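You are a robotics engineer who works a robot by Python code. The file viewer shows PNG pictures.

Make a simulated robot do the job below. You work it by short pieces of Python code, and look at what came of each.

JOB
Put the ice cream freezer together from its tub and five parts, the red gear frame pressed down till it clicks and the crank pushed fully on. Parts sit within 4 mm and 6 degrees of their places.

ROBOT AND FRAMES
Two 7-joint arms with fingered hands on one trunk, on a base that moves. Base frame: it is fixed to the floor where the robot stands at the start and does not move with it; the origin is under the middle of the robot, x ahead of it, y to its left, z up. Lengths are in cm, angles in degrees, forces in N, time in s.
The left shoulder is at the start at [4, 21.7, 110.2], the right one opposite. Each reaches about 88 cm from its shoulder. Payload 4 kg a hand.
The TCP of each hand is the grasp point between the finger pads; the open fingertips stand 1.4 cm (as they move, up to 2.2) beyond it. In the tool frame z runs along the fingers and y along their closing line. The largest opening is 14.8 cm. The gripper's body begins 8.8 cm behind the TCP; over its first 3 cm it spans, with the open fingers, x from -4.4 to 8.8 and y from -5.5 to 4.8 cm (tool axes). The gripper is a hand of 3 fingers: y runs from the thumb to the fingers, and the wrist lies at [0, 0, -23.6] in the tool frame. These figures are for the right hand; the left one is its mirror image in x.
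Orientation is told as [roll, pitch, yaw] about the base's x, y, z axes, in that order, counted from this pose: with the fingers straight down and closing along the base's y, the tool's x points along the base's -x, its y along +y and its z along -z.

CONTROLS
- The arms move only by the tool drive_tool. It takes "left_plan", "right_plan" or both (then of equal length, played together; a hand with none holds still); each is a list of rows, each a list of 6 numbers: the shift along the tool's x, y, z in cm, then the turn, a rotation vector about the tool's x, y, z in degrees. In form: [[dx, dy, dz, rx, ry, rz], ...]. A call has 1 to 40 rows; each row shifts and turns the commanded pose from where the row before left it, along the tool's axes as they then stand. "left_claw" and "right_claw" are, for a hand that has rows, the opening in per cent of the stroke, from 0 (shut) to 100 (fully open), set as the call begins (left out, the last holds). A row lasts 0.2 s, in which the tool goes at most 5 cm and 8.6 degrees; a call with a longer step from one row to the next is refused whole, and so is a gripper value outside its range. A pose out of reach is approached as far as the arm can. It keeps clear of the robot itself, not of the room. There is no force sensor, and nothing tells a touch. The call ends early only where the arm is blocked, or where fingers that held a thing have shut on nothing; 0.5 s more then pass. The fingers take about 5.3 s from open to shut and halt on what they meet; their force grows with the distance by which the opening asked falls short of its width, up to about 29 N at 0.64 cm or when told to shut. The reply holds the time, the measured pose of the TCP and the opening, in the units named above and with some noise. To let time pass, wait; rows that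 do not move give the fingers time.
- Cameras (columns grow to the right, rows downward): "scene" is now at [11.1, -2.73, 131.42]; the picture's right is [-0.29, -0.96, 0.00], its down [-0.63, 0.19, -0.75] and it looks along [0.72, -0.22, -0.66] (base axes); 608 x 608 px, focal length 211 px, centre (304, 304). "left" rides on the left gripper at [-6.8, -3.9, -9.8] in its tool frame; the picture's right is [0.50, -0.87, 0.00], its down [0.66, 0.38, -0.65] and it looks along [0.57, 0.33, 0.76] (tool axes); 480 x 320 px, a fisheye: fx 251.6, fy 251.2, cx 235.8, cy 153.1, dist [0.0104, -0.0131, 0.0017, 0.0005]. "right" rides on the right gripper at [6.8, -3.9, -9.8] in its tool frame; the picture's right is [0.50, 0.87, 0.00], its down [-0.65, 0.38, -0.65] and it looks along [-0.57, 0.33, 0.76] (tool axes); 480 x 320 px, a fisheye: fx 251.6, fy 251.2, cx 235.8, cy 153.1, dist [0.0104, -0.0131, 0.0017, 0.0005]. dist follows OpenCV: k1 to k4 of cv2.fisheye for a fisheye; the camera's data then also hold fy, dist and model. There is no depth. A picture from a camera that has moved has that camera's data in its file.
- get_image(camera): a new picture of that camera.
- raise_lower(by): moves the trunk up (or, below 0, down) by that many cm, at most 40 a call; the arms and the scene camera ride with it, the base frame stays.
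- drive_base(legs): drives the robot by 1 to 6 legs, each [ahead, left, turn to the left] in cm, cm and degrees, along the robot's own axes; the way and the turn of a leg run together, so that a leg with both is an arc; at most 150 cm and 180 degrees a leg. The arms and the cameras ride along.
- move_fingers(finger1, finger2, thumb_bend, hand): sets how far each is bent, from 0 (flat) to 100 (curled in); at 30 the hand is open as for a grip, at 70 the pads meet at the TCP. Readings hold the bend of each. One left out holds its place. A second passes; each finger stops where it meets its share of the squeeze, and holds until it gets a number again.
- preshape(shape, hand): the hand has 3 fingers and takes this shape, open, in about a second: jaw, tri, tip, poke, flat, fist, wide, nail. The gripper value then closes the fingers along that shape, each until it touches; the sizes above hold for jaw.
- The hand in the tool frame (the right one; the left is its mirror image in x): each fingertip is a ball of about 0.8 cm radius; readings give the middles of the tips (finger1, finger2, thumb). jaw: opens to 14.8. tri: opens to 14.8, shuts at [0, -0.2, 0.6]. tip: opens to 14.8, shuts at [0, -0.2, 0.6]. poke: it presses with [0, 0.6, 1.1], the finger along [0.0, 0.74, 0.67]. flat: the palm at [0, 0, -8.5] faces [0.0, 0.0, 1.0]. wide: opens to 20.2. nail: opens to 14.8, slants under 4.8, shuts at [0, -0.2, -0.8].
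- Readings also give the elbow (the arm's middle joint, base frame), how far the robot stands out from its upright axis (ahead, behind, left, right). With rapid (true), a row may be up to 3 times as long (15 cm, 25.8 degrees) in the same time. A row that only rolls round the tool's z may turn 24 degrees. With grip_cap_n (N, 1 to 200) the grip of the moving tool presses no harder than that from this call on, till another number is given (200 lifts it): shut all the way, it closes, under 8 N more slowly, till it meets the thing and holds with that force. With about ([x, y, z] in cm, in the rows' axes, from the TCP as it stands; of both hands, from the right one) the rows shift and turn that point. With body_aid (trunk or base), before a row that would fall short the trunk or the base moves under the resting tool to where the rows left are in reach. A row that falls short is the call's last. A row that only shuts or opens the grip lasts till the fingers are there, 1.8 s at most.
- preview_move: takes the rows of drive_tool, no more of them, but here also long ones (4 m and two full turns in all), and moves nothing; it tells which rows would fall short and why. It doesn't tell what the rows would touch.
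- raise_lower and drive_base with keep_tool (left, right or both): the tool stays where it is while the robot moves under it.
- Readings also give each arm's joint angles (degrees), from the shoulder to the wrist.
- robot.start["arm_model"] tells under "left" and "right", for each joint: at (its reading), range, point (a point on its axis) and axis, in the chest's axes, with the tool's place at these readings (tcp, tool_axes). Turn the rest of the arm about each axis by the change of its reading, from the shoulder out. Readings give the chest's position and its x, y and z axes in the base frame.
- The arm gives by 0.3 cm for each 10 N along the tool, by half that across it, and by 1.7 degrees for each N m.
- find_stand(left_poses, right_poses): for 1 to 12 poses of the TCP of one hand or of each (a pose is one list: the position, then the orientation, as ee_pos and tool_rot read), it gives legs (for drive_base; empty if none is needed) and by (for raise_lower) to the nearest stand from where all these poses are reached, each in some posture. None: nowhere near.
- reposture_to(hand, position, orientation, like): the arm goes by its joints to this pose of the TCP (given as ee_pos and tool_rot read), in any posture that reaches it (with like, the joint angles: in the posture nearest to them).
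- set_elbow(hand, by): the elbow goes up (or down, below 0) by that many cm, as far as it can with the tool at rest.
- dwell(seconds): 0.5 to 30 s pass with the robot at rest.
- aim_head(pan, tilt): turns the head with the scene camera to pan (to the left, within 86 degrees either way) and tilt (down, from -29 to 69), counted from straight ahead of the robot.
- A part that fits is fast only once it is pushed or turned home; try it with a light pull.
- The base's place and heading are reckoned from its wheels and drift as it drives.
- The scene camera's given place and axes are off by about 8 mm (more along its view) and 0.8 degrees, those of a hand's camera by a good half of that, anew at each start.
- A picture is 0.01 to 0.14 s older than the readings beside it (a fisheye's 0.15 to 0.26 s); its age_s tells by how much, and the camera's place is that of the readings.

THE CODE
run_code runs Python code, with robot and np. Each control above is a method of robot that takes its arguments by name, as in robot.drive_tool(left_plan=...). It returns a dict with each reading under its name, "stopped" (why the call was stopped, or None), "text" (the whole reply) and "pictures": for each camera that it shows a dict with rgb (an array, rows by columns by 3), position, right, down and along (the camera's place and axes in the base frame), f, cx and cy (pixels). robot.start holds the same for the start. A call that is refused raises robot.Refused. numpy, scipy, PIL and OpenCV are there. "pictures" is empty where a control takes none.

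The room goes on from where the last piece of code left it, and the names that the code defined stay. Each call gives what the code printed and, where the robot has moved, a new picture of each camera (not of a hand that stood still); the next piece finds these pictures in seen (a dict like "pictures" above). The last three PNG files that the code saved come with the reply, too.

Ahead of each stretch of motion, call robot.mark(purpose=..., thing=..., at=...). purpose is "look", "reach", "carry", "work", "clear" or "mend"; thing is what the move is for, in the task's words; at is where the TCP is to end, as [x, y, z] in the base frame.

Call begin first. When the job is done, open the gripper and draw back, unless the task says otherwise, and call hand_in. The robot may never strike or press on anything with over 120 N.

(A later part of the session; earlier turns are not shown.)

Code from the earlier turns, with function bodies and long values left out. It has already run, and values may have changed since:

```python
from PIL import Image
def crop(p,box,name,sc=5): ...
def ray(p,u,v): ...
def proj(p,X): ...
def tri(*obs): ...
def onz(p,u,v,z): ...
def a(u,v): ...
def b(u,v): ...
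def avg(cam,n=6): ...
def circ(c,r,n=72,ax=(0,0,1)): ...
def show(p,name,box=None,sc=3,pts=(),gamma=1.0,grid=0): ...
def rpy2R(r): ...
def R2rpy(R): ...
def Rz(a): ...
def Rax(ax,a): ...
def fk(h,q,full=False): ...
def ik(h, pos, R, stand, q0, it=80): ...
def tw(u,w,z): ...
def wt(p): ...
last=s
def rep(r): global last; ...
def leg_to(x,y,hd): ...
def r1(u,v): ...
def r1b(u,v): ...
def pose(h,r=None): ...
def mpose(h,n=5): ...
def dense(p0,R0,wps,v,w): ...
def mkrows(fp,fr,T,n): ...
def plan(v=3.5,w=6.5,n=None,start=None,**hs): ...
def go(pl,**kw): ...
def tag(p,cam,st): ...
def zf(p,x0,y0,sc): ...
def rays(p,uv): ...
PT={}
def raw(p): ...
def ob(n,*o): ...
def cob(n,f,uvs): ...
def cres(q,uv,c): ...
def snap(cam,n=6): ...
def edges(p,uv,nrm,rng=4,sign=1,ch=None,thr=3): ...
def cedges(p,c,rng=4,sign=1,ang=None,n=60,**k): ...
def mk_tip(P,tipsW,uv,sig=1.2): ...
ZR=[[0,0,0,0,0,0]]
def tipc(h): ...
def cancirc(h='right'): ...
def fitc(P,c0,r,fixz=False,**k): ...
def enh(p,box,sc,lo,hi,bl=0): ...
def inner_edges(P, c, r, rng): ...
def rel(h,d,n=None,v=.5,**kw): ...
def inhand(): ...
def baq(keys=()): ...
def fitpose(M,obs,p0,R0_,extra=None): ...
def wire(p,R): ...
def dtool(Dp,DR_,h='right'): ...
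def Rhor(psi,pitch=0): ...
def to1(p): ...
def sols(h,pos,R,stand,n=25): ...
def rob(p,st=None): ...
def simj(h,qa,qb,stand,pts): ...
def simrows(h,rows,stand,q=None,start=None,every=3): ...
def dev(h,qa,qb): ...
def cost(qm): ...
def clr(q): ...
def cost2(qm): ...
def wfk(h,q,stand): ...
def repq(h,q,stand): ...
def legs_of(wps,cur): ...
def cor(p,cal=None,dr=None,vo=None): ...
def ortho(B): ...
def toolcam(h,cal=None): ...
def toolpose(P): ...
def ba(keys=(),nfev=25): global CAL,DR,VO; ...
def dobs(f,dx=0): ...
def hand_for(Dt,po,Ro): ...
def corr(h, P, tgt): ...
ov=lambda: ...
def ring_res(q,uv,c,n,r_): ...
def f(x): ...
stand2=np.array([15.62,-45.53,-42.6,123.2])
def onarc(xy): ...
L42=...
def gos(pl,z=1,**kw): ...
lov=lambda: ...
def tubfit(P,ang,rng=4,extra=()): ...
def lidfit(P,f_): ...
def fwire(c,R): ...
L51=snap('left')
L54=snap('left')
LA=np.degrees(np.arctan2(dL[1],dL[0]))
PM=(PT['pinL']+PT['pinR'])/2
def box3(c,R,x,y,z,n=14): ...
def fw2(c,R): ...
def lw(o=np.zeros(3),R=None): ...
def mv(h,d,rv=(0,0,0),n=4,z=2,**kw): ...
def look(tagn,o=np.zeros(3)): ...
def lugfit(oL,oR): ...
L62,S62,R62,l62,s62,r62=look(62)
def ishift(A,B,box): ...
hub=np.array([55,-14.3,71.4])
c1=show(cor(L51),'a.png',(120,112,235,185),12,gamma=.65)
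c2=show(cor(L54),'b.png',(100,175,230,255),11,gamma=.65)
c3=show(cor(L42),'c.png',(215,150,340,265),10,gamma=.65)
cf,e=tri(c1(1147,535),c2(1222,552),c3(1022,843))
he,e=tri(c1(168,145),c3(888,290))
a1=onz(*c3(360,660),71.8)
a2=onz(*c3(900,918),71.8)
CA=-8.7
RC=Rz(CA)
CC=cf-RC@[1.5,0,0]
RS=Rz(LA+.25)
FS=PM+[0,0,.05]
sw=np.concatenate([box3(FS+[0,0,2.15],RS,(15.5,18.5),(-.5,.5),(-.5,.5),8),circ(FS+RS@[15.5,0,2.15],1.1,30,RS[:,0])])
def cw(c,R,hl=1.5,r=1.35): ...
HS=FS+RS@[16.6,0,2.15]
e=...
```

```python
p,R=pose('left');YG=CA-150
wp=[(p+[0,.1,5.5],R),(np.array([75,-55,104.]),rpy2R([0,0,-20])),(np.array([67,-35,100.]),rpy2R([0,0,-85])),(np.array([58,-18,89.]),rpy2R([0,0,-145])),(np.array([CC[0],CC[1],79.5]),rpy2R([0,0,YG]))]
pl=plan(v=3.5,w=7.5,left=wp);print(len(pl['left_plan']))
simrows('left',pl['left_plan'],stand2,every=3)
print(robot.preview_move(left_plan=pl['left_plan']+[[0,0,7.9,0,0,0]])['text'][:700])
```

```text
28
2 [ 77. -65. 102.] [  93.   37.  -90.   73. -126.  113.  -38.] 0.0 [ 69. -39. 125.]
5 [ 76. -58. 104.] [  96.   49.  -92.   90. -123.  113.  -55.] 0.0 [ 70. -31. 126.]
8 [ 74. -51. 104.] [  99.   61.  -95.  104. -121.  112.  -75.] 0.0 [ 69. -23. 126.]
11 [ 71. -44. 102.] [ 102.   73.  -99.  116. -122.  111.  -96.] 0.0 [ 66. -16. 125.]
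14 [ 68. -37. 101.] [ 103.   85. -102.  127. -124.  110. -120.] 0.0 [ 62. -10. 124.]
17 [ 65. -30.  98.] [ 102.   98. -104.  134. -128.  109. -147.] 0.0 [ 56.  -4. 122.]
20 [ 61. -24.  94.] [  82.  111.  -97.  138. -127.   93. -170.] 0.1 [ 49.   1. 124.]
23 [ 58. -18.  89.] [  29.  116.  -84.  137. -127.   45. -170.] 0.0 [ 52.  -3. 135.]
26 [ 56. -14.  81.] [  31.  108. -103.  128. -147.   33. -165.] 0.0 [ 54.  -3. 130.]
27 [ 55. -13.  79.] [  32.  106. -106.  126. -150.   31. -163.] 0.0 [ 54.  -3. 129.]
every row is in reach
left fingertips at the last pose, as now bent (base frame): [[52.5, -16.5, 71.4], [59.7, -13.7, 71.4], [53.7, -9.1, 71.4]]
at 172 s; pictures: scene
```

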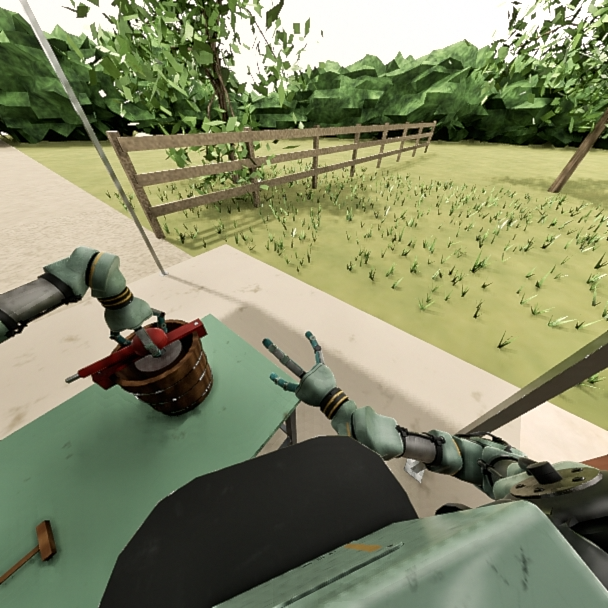

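```python
for wp in ([(p+[0,.1,5.5],R),(np.array([77,-54,103.]),rpy2R([0,0,-15])),(np.array([73,-36,96.]),rpy2R([0,0,-65])),(np.array([64,-21,84.]),rpy2R([0,0,-120])),(np.array([CC[0]+1.0,CC[1],77.]),rpy2R([0,0,YG+8])),(np.array([CC[0],CC[1],71.6]),rpy2R([0,0,YG]))],):
    pl=plan(v=3.5,w=7.5,left=wp);print(len(pl['left_plan']))
    simrows('left',pl['left_plan'],stand2,every=2)
for s in sols('left',CC+[0,0,.6],rpy2R([0,0,YG]),stand2,60)[:8]: print(round(s[0]),s[1].round(0),s[2].round(0))
for s in sols('left',CC+[0,0,6],rpy2R([0,0,YG]),stand2,60)[:8]: print(round(s[0]),s[1].round(0),s[2].round(0))
```

```text
27
1 [ 78. -66. 101.] [  91.   36.  -89.   72. -126.  112.  -33.] 0.0 [ 69. -39. 124.]
3 [ 77. -63. 103.] [  94.   41.  -91.   78. -125.  113.  -44.] 0.0 [ 69. -36. 125.]
5 [ 77. -55. 103.] [  96.   53.  -93.   91. -123.  112.  -58.] 0.0 [ 69. -28. 125.]
7 [ 76. -50. 102.] [  97.   62.  -95.   99. -122.  111.  -73.] 0.0 [ 68. -23. 125.]
9 [ 75. -44. 100.] [  97.   71.  -98.  106. -122.  107.  -88.] 0.0 [ 67. -17. 125.]
11 [ 74. -39.  98.] [  95.   79. -100.  112. -123.  103. -103.] 0.0 [ 64. -13. 124.]
13 [ 72. -34.  95.] [  94.   87. -103.  117. -124.   98. -119.] 0.0 [ 61.  -9. 123.]
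15 [ 70. -30.  92.] [  90.   94. -106.  120. -125.   91. -133.] 0.0 [ 58.  -5. 122.]
17 [ 68. -26.  88.] [  86.  100. -111.  123. -127.   82. -147.] 0.0 [ 55.  -3. 122.]
19 [ 65. -22.  85.] [  82.  104. -116.  124. -129.   72. -160.] 0.0 [ 53.  -1. 123.]
21 [ 61. -17.  82.] [  73.  108. -120.  124. -131.   58. -170.] 0.0 [ 51.   0. 124.]
23 [ 57. -14.  78.] [  59.  107. -124.  123. -139.   40. -170.] 0.0 [ 51.  -0. 126.]
25 [ 55. -13.  73.] [  63.   98. -139.  117. -155.   32. -159.] 0.0 [ 55.  -3. 123.]
26 [ 55. -13.  72.] [  65.   95. -144.  115. -160.   29. -152.] 0.0 [ 56.  -4. 121.]
29 [  8.  93. -91. 115.  26. -27.  53.] [ 58.  -5. 122.]
29 [ 16.  93. -99. 115.  26. -27.  52.] [ 58.  -5. 122.]
29 [ -27.    9.   57.  115.   77. -132.  -23.] [ 28. -16.  91.]
29 [ -28.   10.   56.  115.   77. -131.  -22.] [ 28. -15.  91.]
29 [-20.  93. -64. 115.  22. -26.  58.] [ 59.  -6. 122.]
29 [ 16.  93. -98. 115.  26. -27.  53.] [ 58.  -5. 122.]
29 [  7.  93. -90. 115.  25. -27.  54.] [ 58.  -5. 122.]
29 [ -31.   12.   54.  115.   77. -127.  -21.] [ 27. -14.  92.]
21 [  42.  103. -117.  123.   44.  -32.   33.] [ 54.  -2. 126.]
21 [  38.  102. -113.  123.   42.  -31.   36.] [ 55.  -3. 126.]
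21 [  5. 101. -87. 123.  28. -27.  52.] [ 58.  -5. 127.]
21 [  9. 101. -90. 123.  30. -27.  49.] [ 57.  -5. 127.]
21 [  41.   10.  116.  123.    7. -133. -115.] [ 56. -41.  96.]
21 [-10. 102. -75. 123.  20. -26.  60.] [ 59.  -6. 127.]
21 [ -6. 101. -78. 123.  22. -26.  58.] [ 58.  -6. 127.]
21 [  45.   12.  119.  123.    0. -126. -123.] [ 57. -41.  97.]
at 172 s; pictures: none, as the robot has not moved
```

```python
robot.mark(purpose='clear',thing='gear frame',at=[77.6,-65.5,102])
p,R=pose('left')
go(plan(n=1,left=[(p+[0,0,-.55],R)]))
go({'left_plan':ZR},left_claw=62)
p,R=pose('left')
wp=[(p+[0,.1,5.5],R),(np.array([77,-54,103.]),rpy2R([0,0,-12])),(np.array([73,-36,96.]),rpy2R([0,0,-60])),(np.array([64,-21,84.]),rpy2R([0,0,-112])),(np.array([CC[0],CC[1],77.]),rpy2R([0,0,YG+5]))]
pl=plan(v=3.5,w=7.5,left=wp);rows=pl['left_plan']
pv=robot.preview_move(left_plan=rows)['text'];print(pv[:200])
if pv.startswith('every row'):
    robot.mark(purpose='reach',thing='crank',at=[CC[0],CC[1],71.6])
    go(pl);rep(robot.dwell(seconds=0.5))
    L64=snap('left',12);S64=snap('scene',12);R64=snap('right')
    show(cor(L64),'a.png',None,2.5,gamma=.7,pts=[cw(CC,RC,r=1.27)])
    s64=show(cor(S64),'b.png',(60,280,220,410),7,gamma=.7)
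```

```text
stopped: None t 172.7 base [15.34, -45.69, -42.7] chest [15.53, -45.63, 123.1]
  left [77.57, -65.72, 96.36] [-0.1, -0.1, 14.9] w 7.2 q [85.7, 36.9, -87.9, 73.0, -127.4, 107.2, -30.6] elbow [68.89, -38.63, 121.03]
  right [41.67, -80.0, 100.04] [-71.3, -89.6, 53.8] w 14.74 q [7.3, 37.7, -52.5, 139.4, 125.3, 54.0, 137.8] elbow [-5.83, -82.99, 93.01]
stopped: None t 173.8 base [15.34, -45.68, -42.7] chest [15.54, -45.6, 123.13]
  left [77.84, -65.38, 96.49] [0.0, -0.2, 15.2] w 9.05 q [85.8, 37.0, -88.0, 72.8, -127.5, 107.2, -30.6] elbow [69.34, -38.87, 120.8]
  right [41.72, -79.97, 100.04] [-72.8, -89.4, 55.3] w 14.74 q [7.3, 37.7, -52.5, 139.3, 125.4, 53.9, 137.9] elbow [-5.89, -82.89, 93.0]
every row is in reach
left fingertips at the last pose, as now bent (base frame): [[52.3, -17.7, 76.2], [60.7, -13.6, 76.2], [52.9, -8.4, 76.2]]
stopped: None t 180.3 base [15.34, -45.69, -42.7] chest [15.45, -45.48, 123.2]
  left [54.94, -13.25, 76.8] [0.0, 0.0, -153.9] w 9.11 q [45.9, 102.7, -120.1, 122.7, -152.3, 32.9, -159.0] elbow [53.87, -2.21, 125.87]
  right [41.64, -80.09, 99.98] [-73.3, -89.4, 55.7] w 14.74 q [7.4, 37.7, -52.5, 139.1, 125.4, 53.8, 138.1] elbow [-6.0, -82.89, 93.22]
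stopped: None t 180.8 base [15.34, -45.69, -42.7] chest [15.45, -45.48, 123.2]
  left [54.96, -13.25, 76.79] [0.0, 0.0, -153.9] w 9.11 q [45.8, 102.7, -120.1, 122.7, -152.3, 32.9, -159.0] elbow [53.71, -2.14, 125.96]
  right [41.64, -80.09, 99.98] [-73.6, -89.5, 56.0] w 14.74 q [7.4, 37.7, -52.5, 139.1, 125.4, 53.8, 138.1] elbow [-6.0, -82.89, 93.22]
at 181 s; pictures: scene, right, left, a.png, b.png
```

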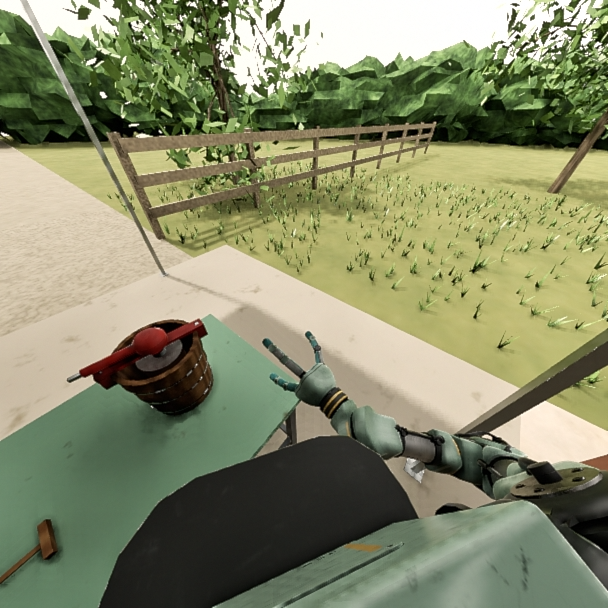

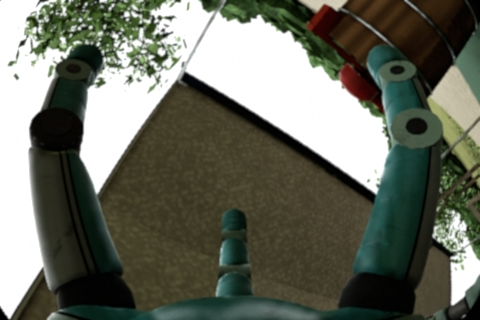

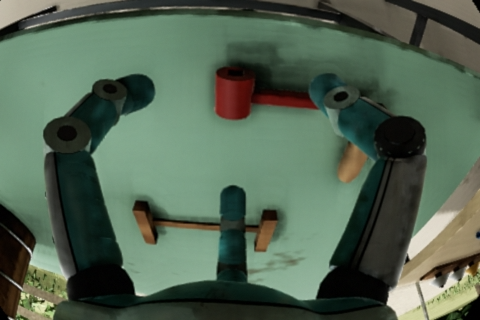

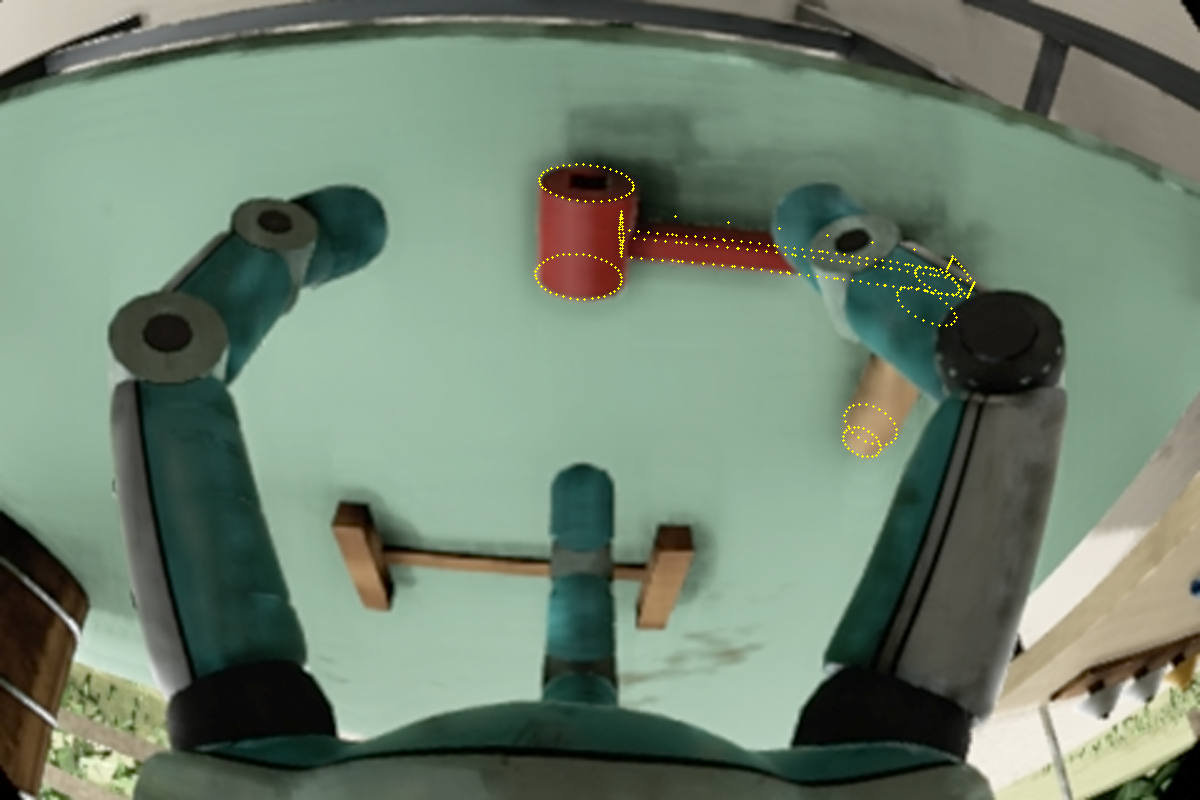

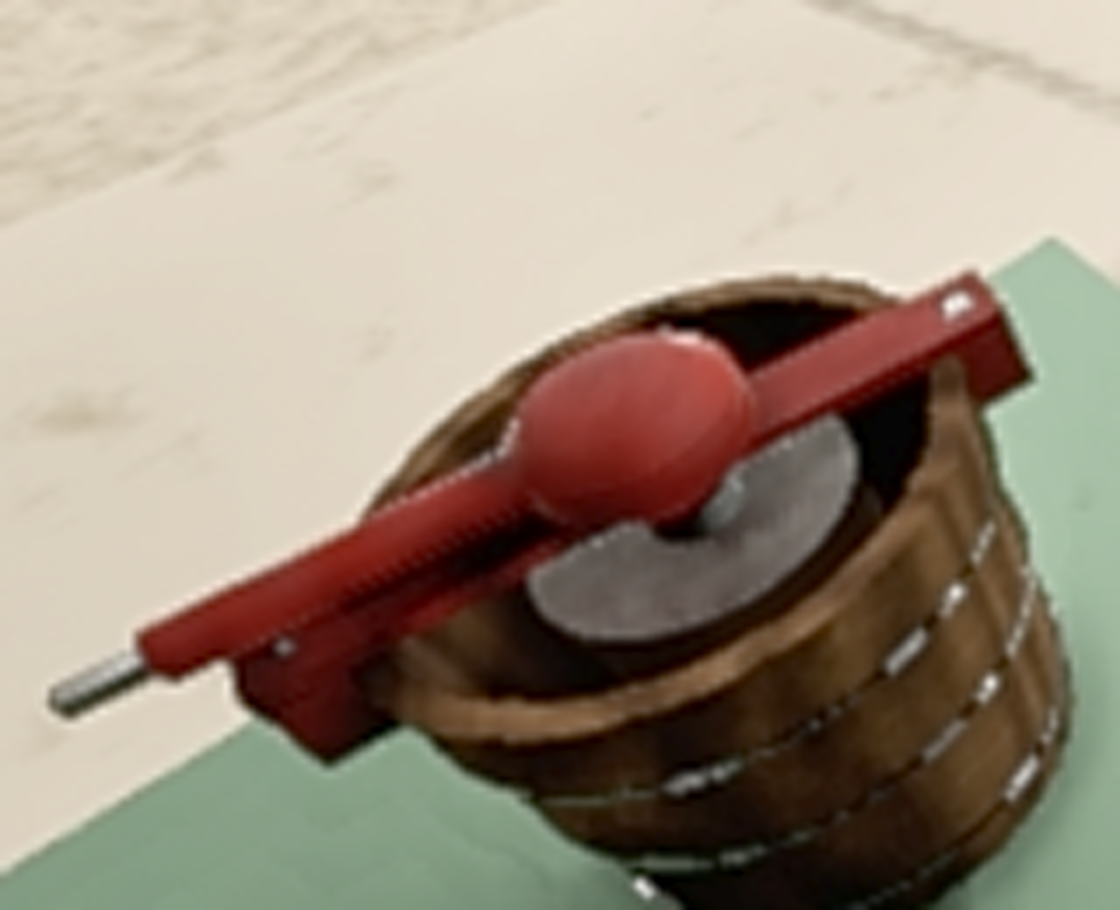

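```python
def cw(c,R,hl=1.5,r=1.27,s=.55):
    o=[circ(c+R@[x,0,0],r,50,R[:,0]) for x in (-hl,hl)]+[box3(c,R,(-hl,-hl),(-s,s),(-s,s),10)]+[np.linspace(c+R@[x,1.1,z],c+R@[x,12.1,z],60) for x,z in ((.45,.68),(-.25,.68),(-.25,-.68))]
    o+=[circ(c+R@[x,11.5,0],rr,24,R[:,0]) for x,rr in ((1.4,1.1),(6.9,1.1),(7.9,.8))]
    return np.concatenate(o)
d1=show(cor(L64),'a.png',(205,55,320,125),12,gamma=.55)
show(cor(L64),'b.png',(205,55,320,125),12,gamma=.55,pts=[cw(CC,RC)])
print(toolpose(L64)[0],R2rpy(toolpose(L64)[1]))
```

```text
[ 55.08 -13.2   76.59] [  -0.      0.03 -153.96]
at 181 s; pictures: a.png, b.png
```

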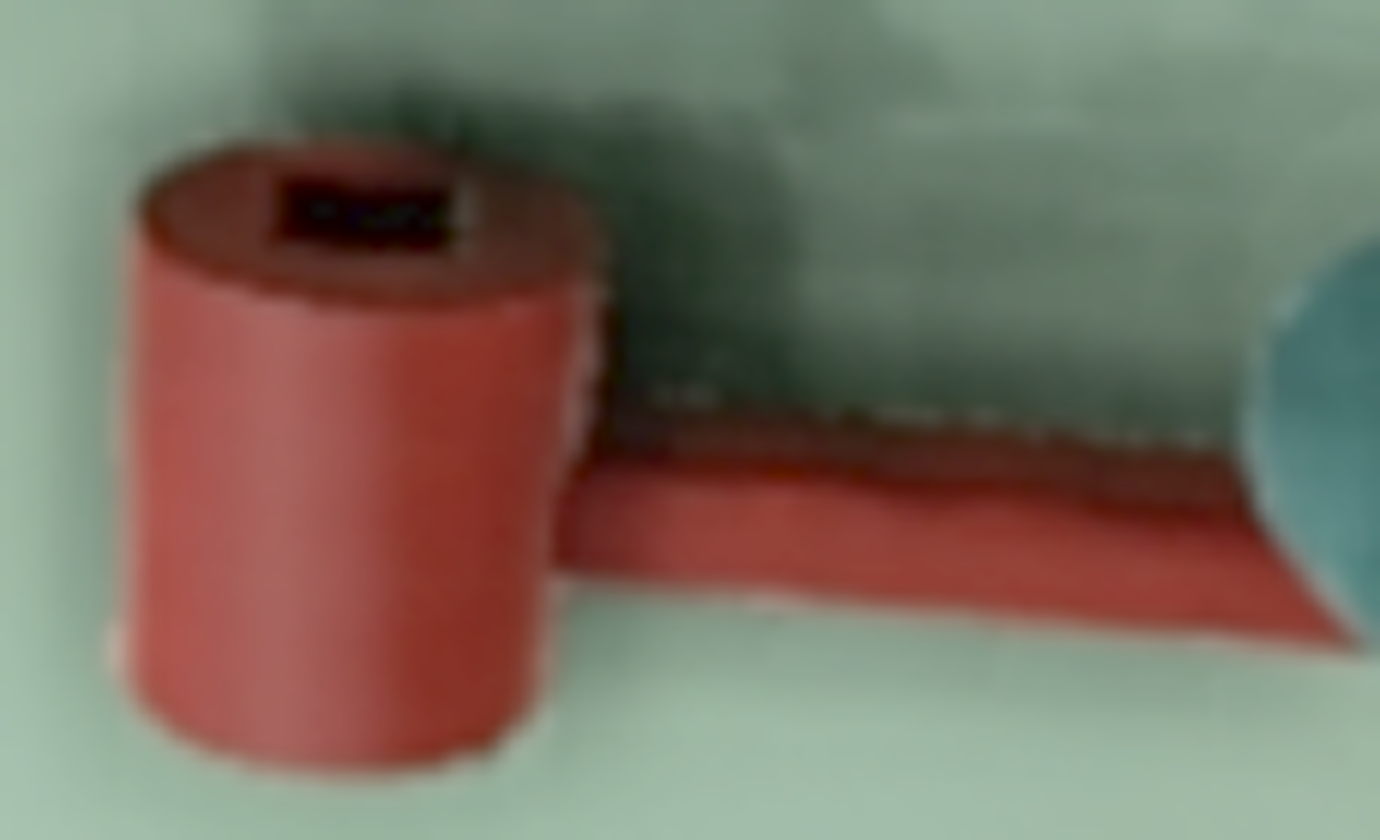

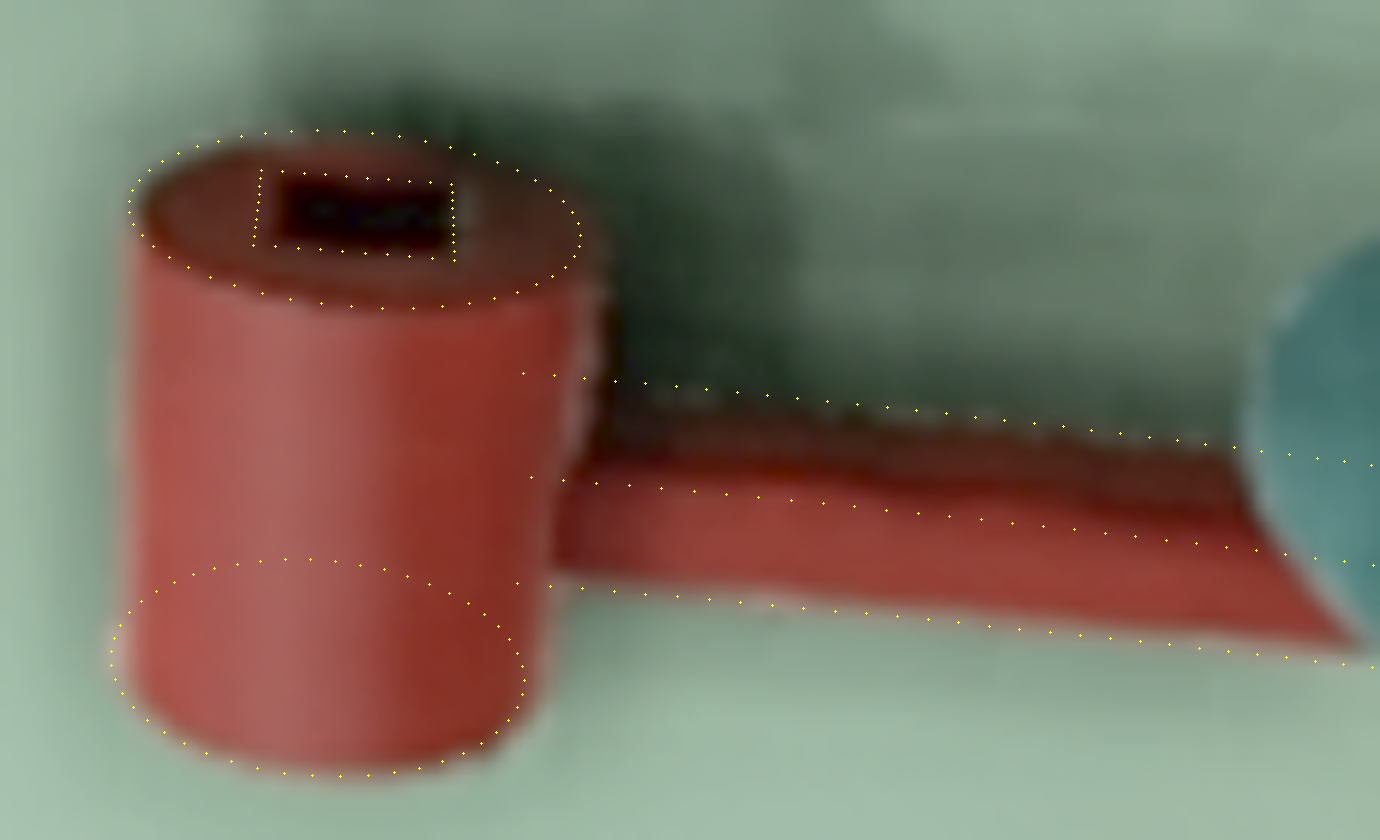

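```python
CC=CC+RC@[0,.08,0]
tg=(CC+RC@[-.05,0,0]+[0,0,.72],rpy2R([0,0,YG]))
t2=corr('left',L64,tg);p,R=pose('left')
go(plan(n=6,left=[(t2[0]+[0,0,2.5],t2[1]),t2]),left_claw=34);rep(robot.dwell(seconds=0.5))
L65=snap('left',12)
show(cor(L65),'a.png',None,2.5,gamma=.7,pts=[cw(CC,RC,r=1.3)])
d2=show(cor(L65),'b.png',(160,70,320,200),8,gamma=.6)
print(toolpose(L65)[0],R2rpy(toolpose(L65)[1]),tg[0],last['left_fingertips'])
```

```text
stopped: None t 182.5 base [15.34, -45.69, -42.7] chest [15.45, -45.49, 123.2]
  left [55.34, -13.2, 71.8] [-0.1, -0.1, -158.4] w 4.99 q [46.6, 93.9, -126.8, 114.8, -162.1, 27.8, -148.3] elbow [56.61, -4.49, 121.84]
  right [41.65, -80.1, 99.98] [-73.8, -89.5, 56.1] w 14.74 q [7.4, 37.7, -52.5, 139.1, 125.4, 53.8, 138.1] elbow [-6.0, -82.89, 93.22]
stopped: None t 183.0 base [15.34, -45.69, -42.7] chest [15.45, -45.49, 123.2]
  left [55.36, -13.22, 71.8] [0.0, -0.1, -158.4] w 5.0 q [46.6, 93.9, -126.8, 114.8, -162.1, 27.8, -148.3] elbow [56.79, -3.94, 121.82]
  right [41.65, -80.1, 99.97] [-73.2, -89.4, 55.5] w 14.74 q [7.4, 37.7, -52.5, 139.1, 125.4, 53.8, 138.1] elbow [-6.0, -82.89, 93.22]
[ 55.4  -13.2   71.84] [  -0.06   -0.12 -158.34] [ 55.19 -13.14  71.68] [[-2.97, 1.59, 0.58], [2.93, 1.73, 0.64], [0.0, -3.26, 0.64]]
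at 183 s; pictures: scene, left, a.png, b.png
```

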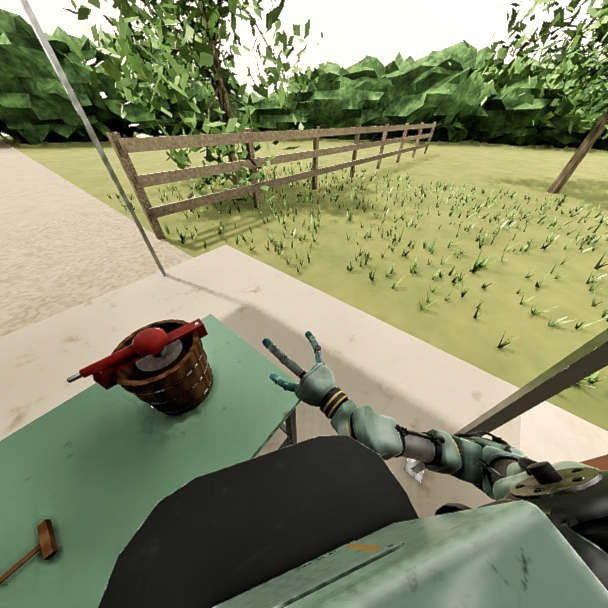

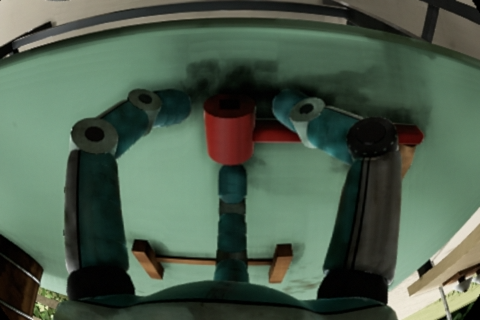

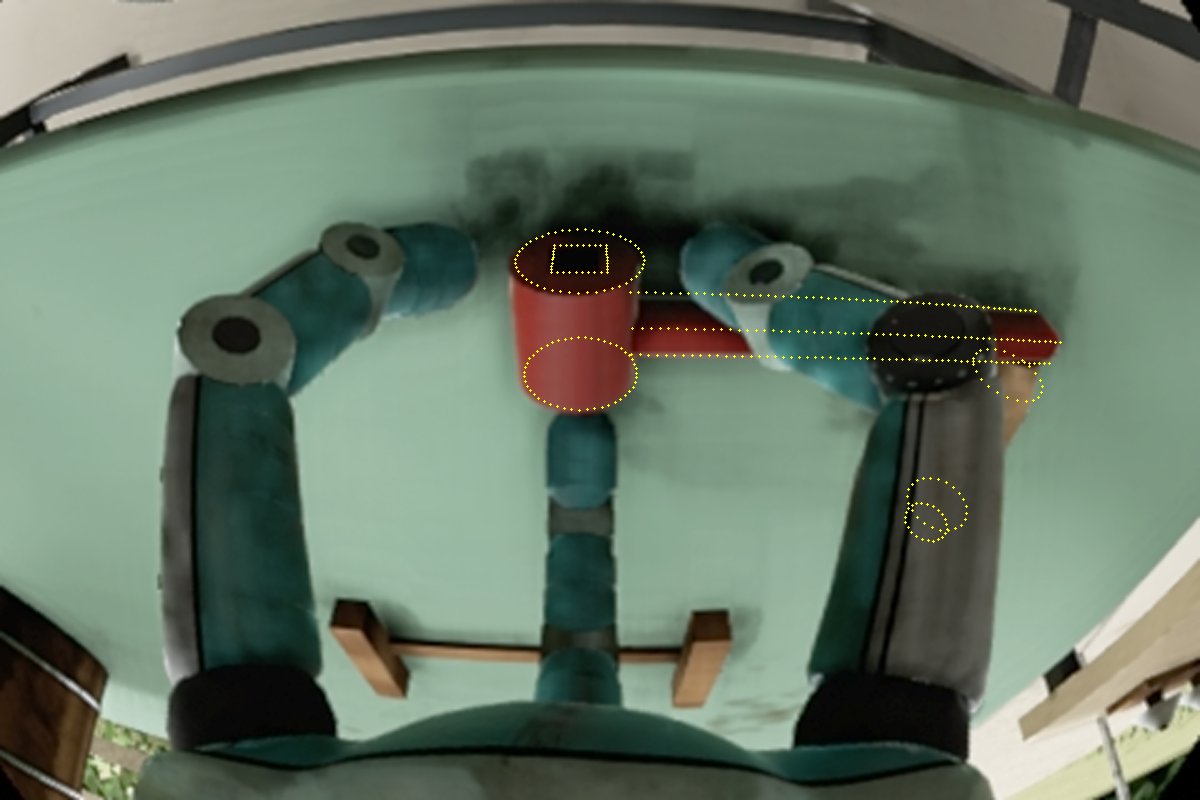

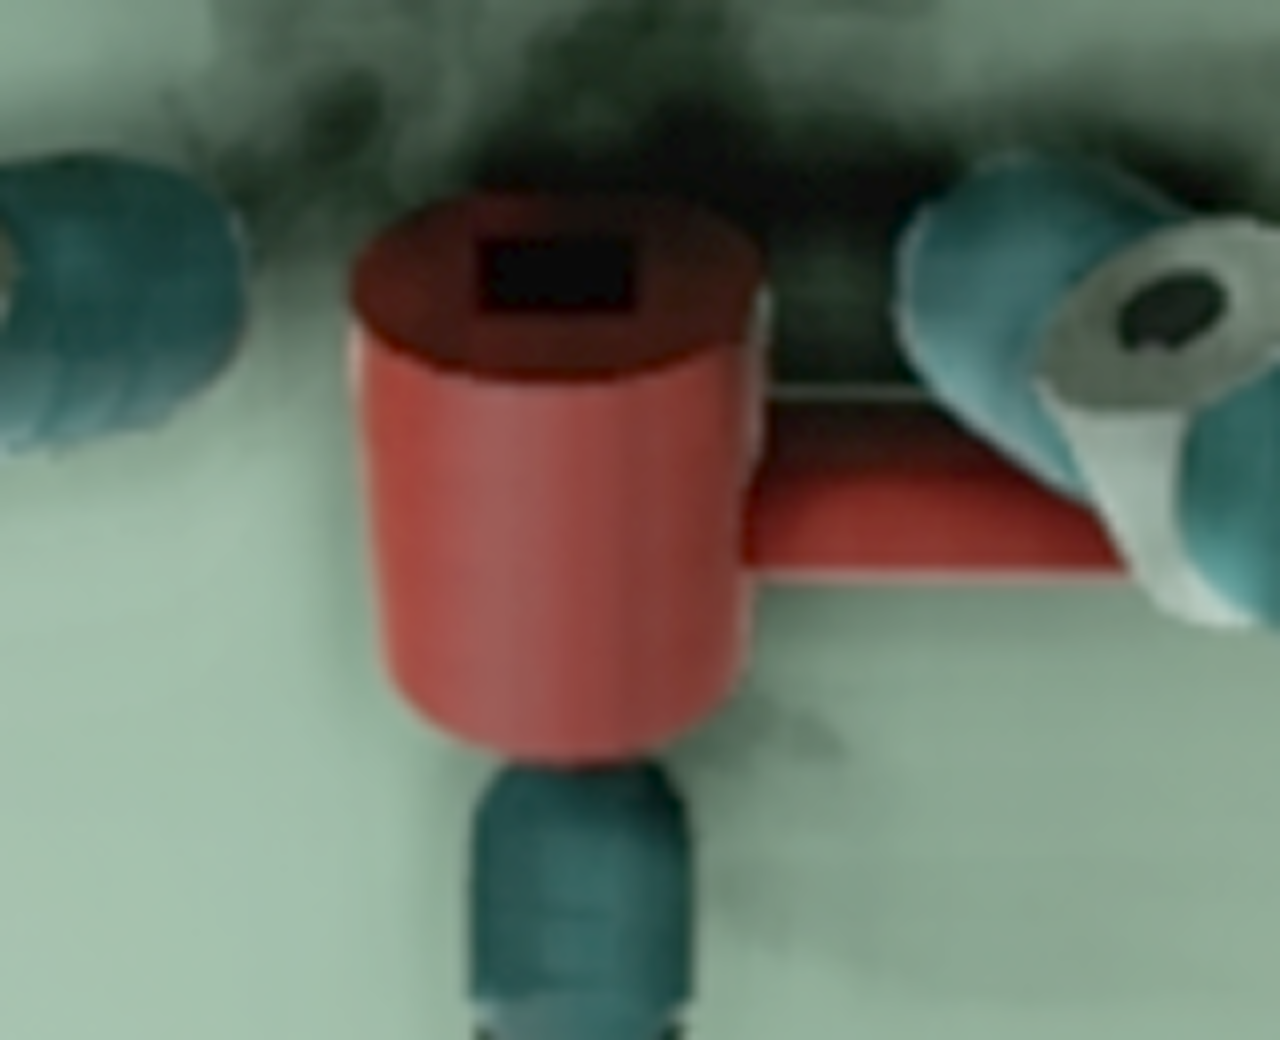

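```python
p,R=pose('left')
go(plan(n=2,left=[(p+RC@[-.15,-.06,-.3],R)]),left_claw=25)
go({'left_plan':ZR},left_claw=15.5);rep(robot.dwell(seconds=0.5))
L66=snap('left',12)
show(cor(L66),'a.png',None,2.5,gamma=.7,pts=[cw(CC,RC,r=1.3)])
d3=show(cor(L66),'b.png',(160,70,320,200),8,gamma=.6)
print(toolpose(L66)[0],R2rpy(toolpose(L66)[1]),last['left_fingertips'],tipc('left'))
```

```text
stopped: None t 184.0 base [15.34, -45.69, -42.7] chest [15.45, -45.49, 123.2]
  left [55.09, -13.27, 71.57] [0.0, -0.1, -158.4] w 3.6 q [46.6, 93.3, -127.4, 114.6, -163.7, 27.8, -146.4] elbow [57.07, -4.65, 121.86]
  right [41.65, -80.09, 99.98] [-73.5, -89.5, 55.9] w 14.74 q [7.4, 37.7, -52.5, 139.1, 125.4, 53.8, 138.1] elbow [-6.0, -82.89, 93.22]
stopped: None t 185.6 base [15.34, -45.69, -42.7] chest [15.45, -45.48, 123.19]
  left [55.35, -13.29, 71.42] [-0.1, -0.2, -158.3] w 2.94 q [46.6, 93.2, -127.4, 114.4, -163.5, 27.7, -146.4] elbow [57.04, -4.73, 121.7]
  right [41.65, -80.09, 99.98] [-73.5, -89.5, 55.9] w 14.74 q [7.4, 37.7, -52.5, 139.1, 125.4, 53.8, 138.1] elbow [-6.0, -82.89, 93.22]
stopped: None t 186.1 base [15.34, -45.69, -42.7] chest [15.45, -45.48, 123.2]
  left [55.36, -13.3, 71.43] [-0.1, -0.2, -158.3] w 2.94 q [46.6, 93.2, -127.4, 114.4, -163.5, 27.7, -146.4] elbow [57.04, -4.73, 121.7]
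  right [41.65, -80.09, 99.98] [-73.3, -89.6, 55.7] w 14.74 q [7.4, 37.7, -52.5, 139.1, 125.4, 53.8, 138.1] elbow [-6.0, -82.89, 93.22]
[ 55.15 -13.22  71.51] [  -0.13   -0.14 -158.37] [[-1.24, 0.84, 0.35], [1.49, 0.81, 0.28], [0.03, -1.96, 0.45]] [ 0.11 -0.23  1.73]
at 186 s; pictures: scene, left, a.png, b.png
```

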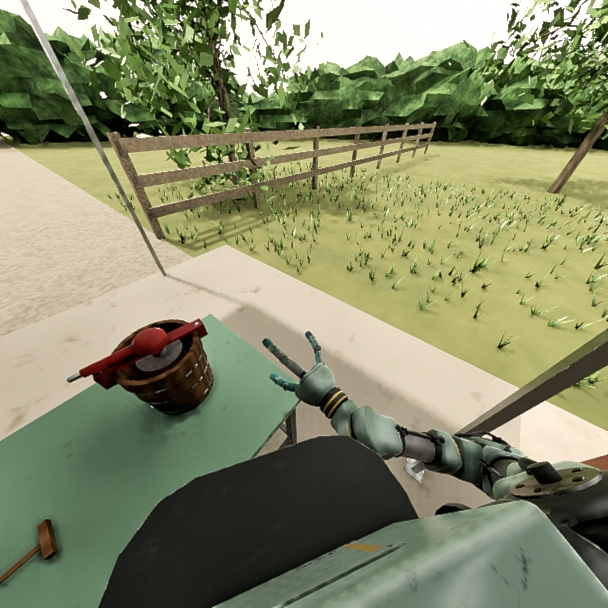

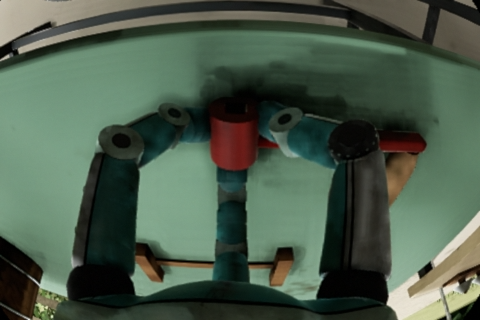

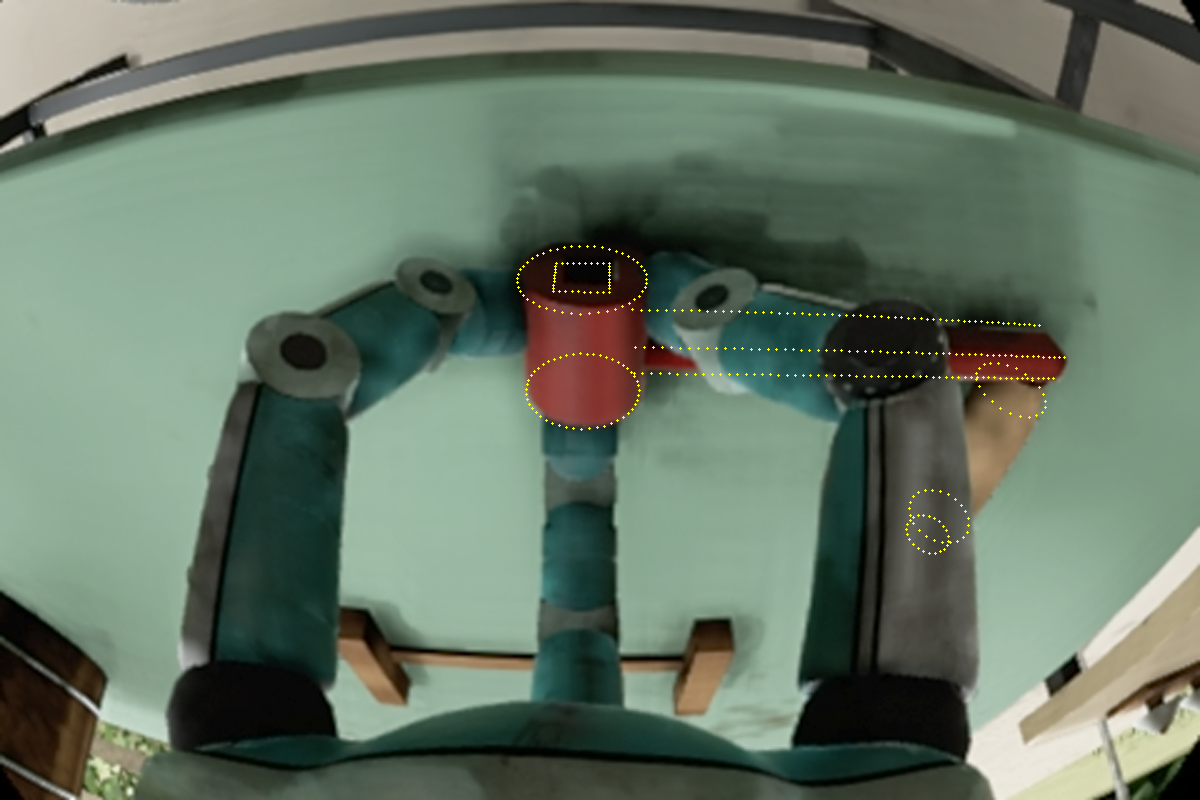

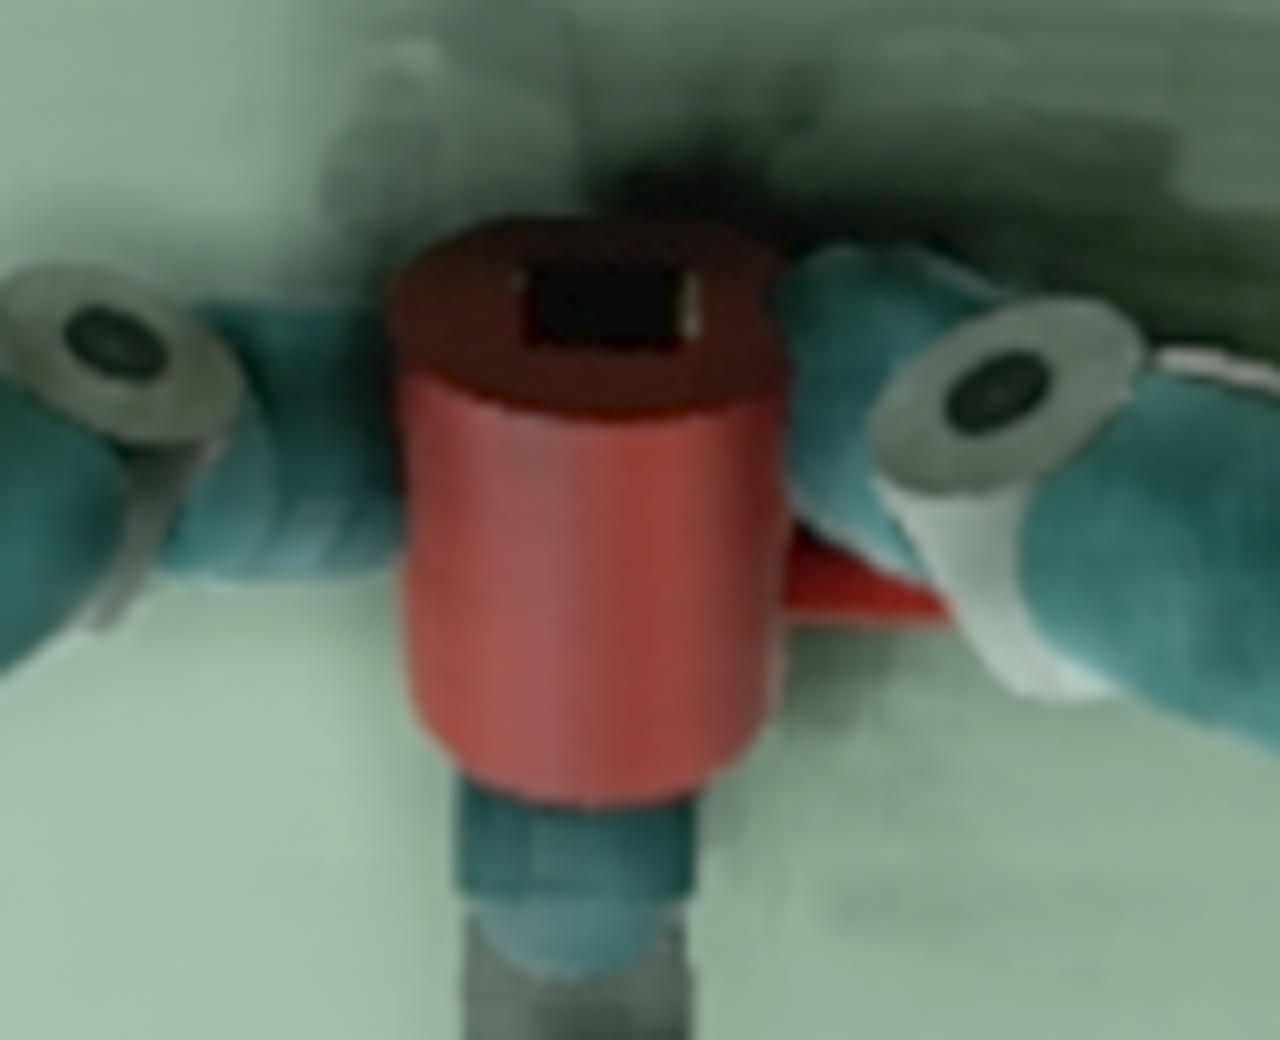

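```python
robot.mark(purpose='carry',thing='crank',at=(HS+[0,0,.6]).tolist())
p,R=pose('left')
go(plan(v=.6,left=[(p+[0,0,3.0],R)]));rep(robot.dwell(seconds=0.5))
L67=snap('left',12)
show(cor(L67),'a.png',None,2.5,gamma=.7,pts=[cw(CC+toolpose(L67)[0]-toolpose(L66)[0],RC,r=1.3)])
d4=show(cor(L67),'b.png',(160,70,320,200),8,gamma=.6)
print(toolpose(L67)[0],R2rpy(toolpose(L67)[1]),last['left_fingertips'],tipc('left'))
```

```text
stopped: None t 188.3 base [15.34, -45.69, -42.7] chest [15.46, -45.47, 123.19]
  left [55.06, -13.21, 74.49] [0.1, 0.0, -158.4] w 2.94 q [45.0, 98.6, -122.2, 119.2, -157.3, 30.3, -156.0] elbow [55.3, -3.35, 124.16]
  right [41.65, -80.08, 99.98] [-73.4, -89.6, 55.8] w 14.74 q [7.4, 37.7, -52.5, 139.1, 125.4, 53.8, 138.1] elbow [-6.0, -82.89, 93.22]
stopped: None t 188.8 base [15.34, -45.69, -42.7] chest [15.46, -45.47, 123.19]
  left [55.06, -13.22, 74.49] [0.1, 0.0, -158.4] w 2.98 q [45.1, 98.6, -122.3, 119.2, -157.4, 30.3, -155.9] elbow [55.3, -3.35, 124.16]
  right [41.66, -80.09, 99.98] [-73.2, -89.4, 55.5] w 14.74 q [7.4, 37.7, -52.5, 139.1, 125.4, 53.8, 138.1] elbow [-6.0, -82.89, 93.22]
[ 55.22 -13.36  74.44] [   0.05   -0.05 -158.42] [[-1.3, 0.82, 0.37], [1.42, 0.75, 0.35], [0.01, -2.08, 0.39]] [ 0.03 -0.32  1.76]
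at 189 s; pictures: scene, left, a.png, b.png
```

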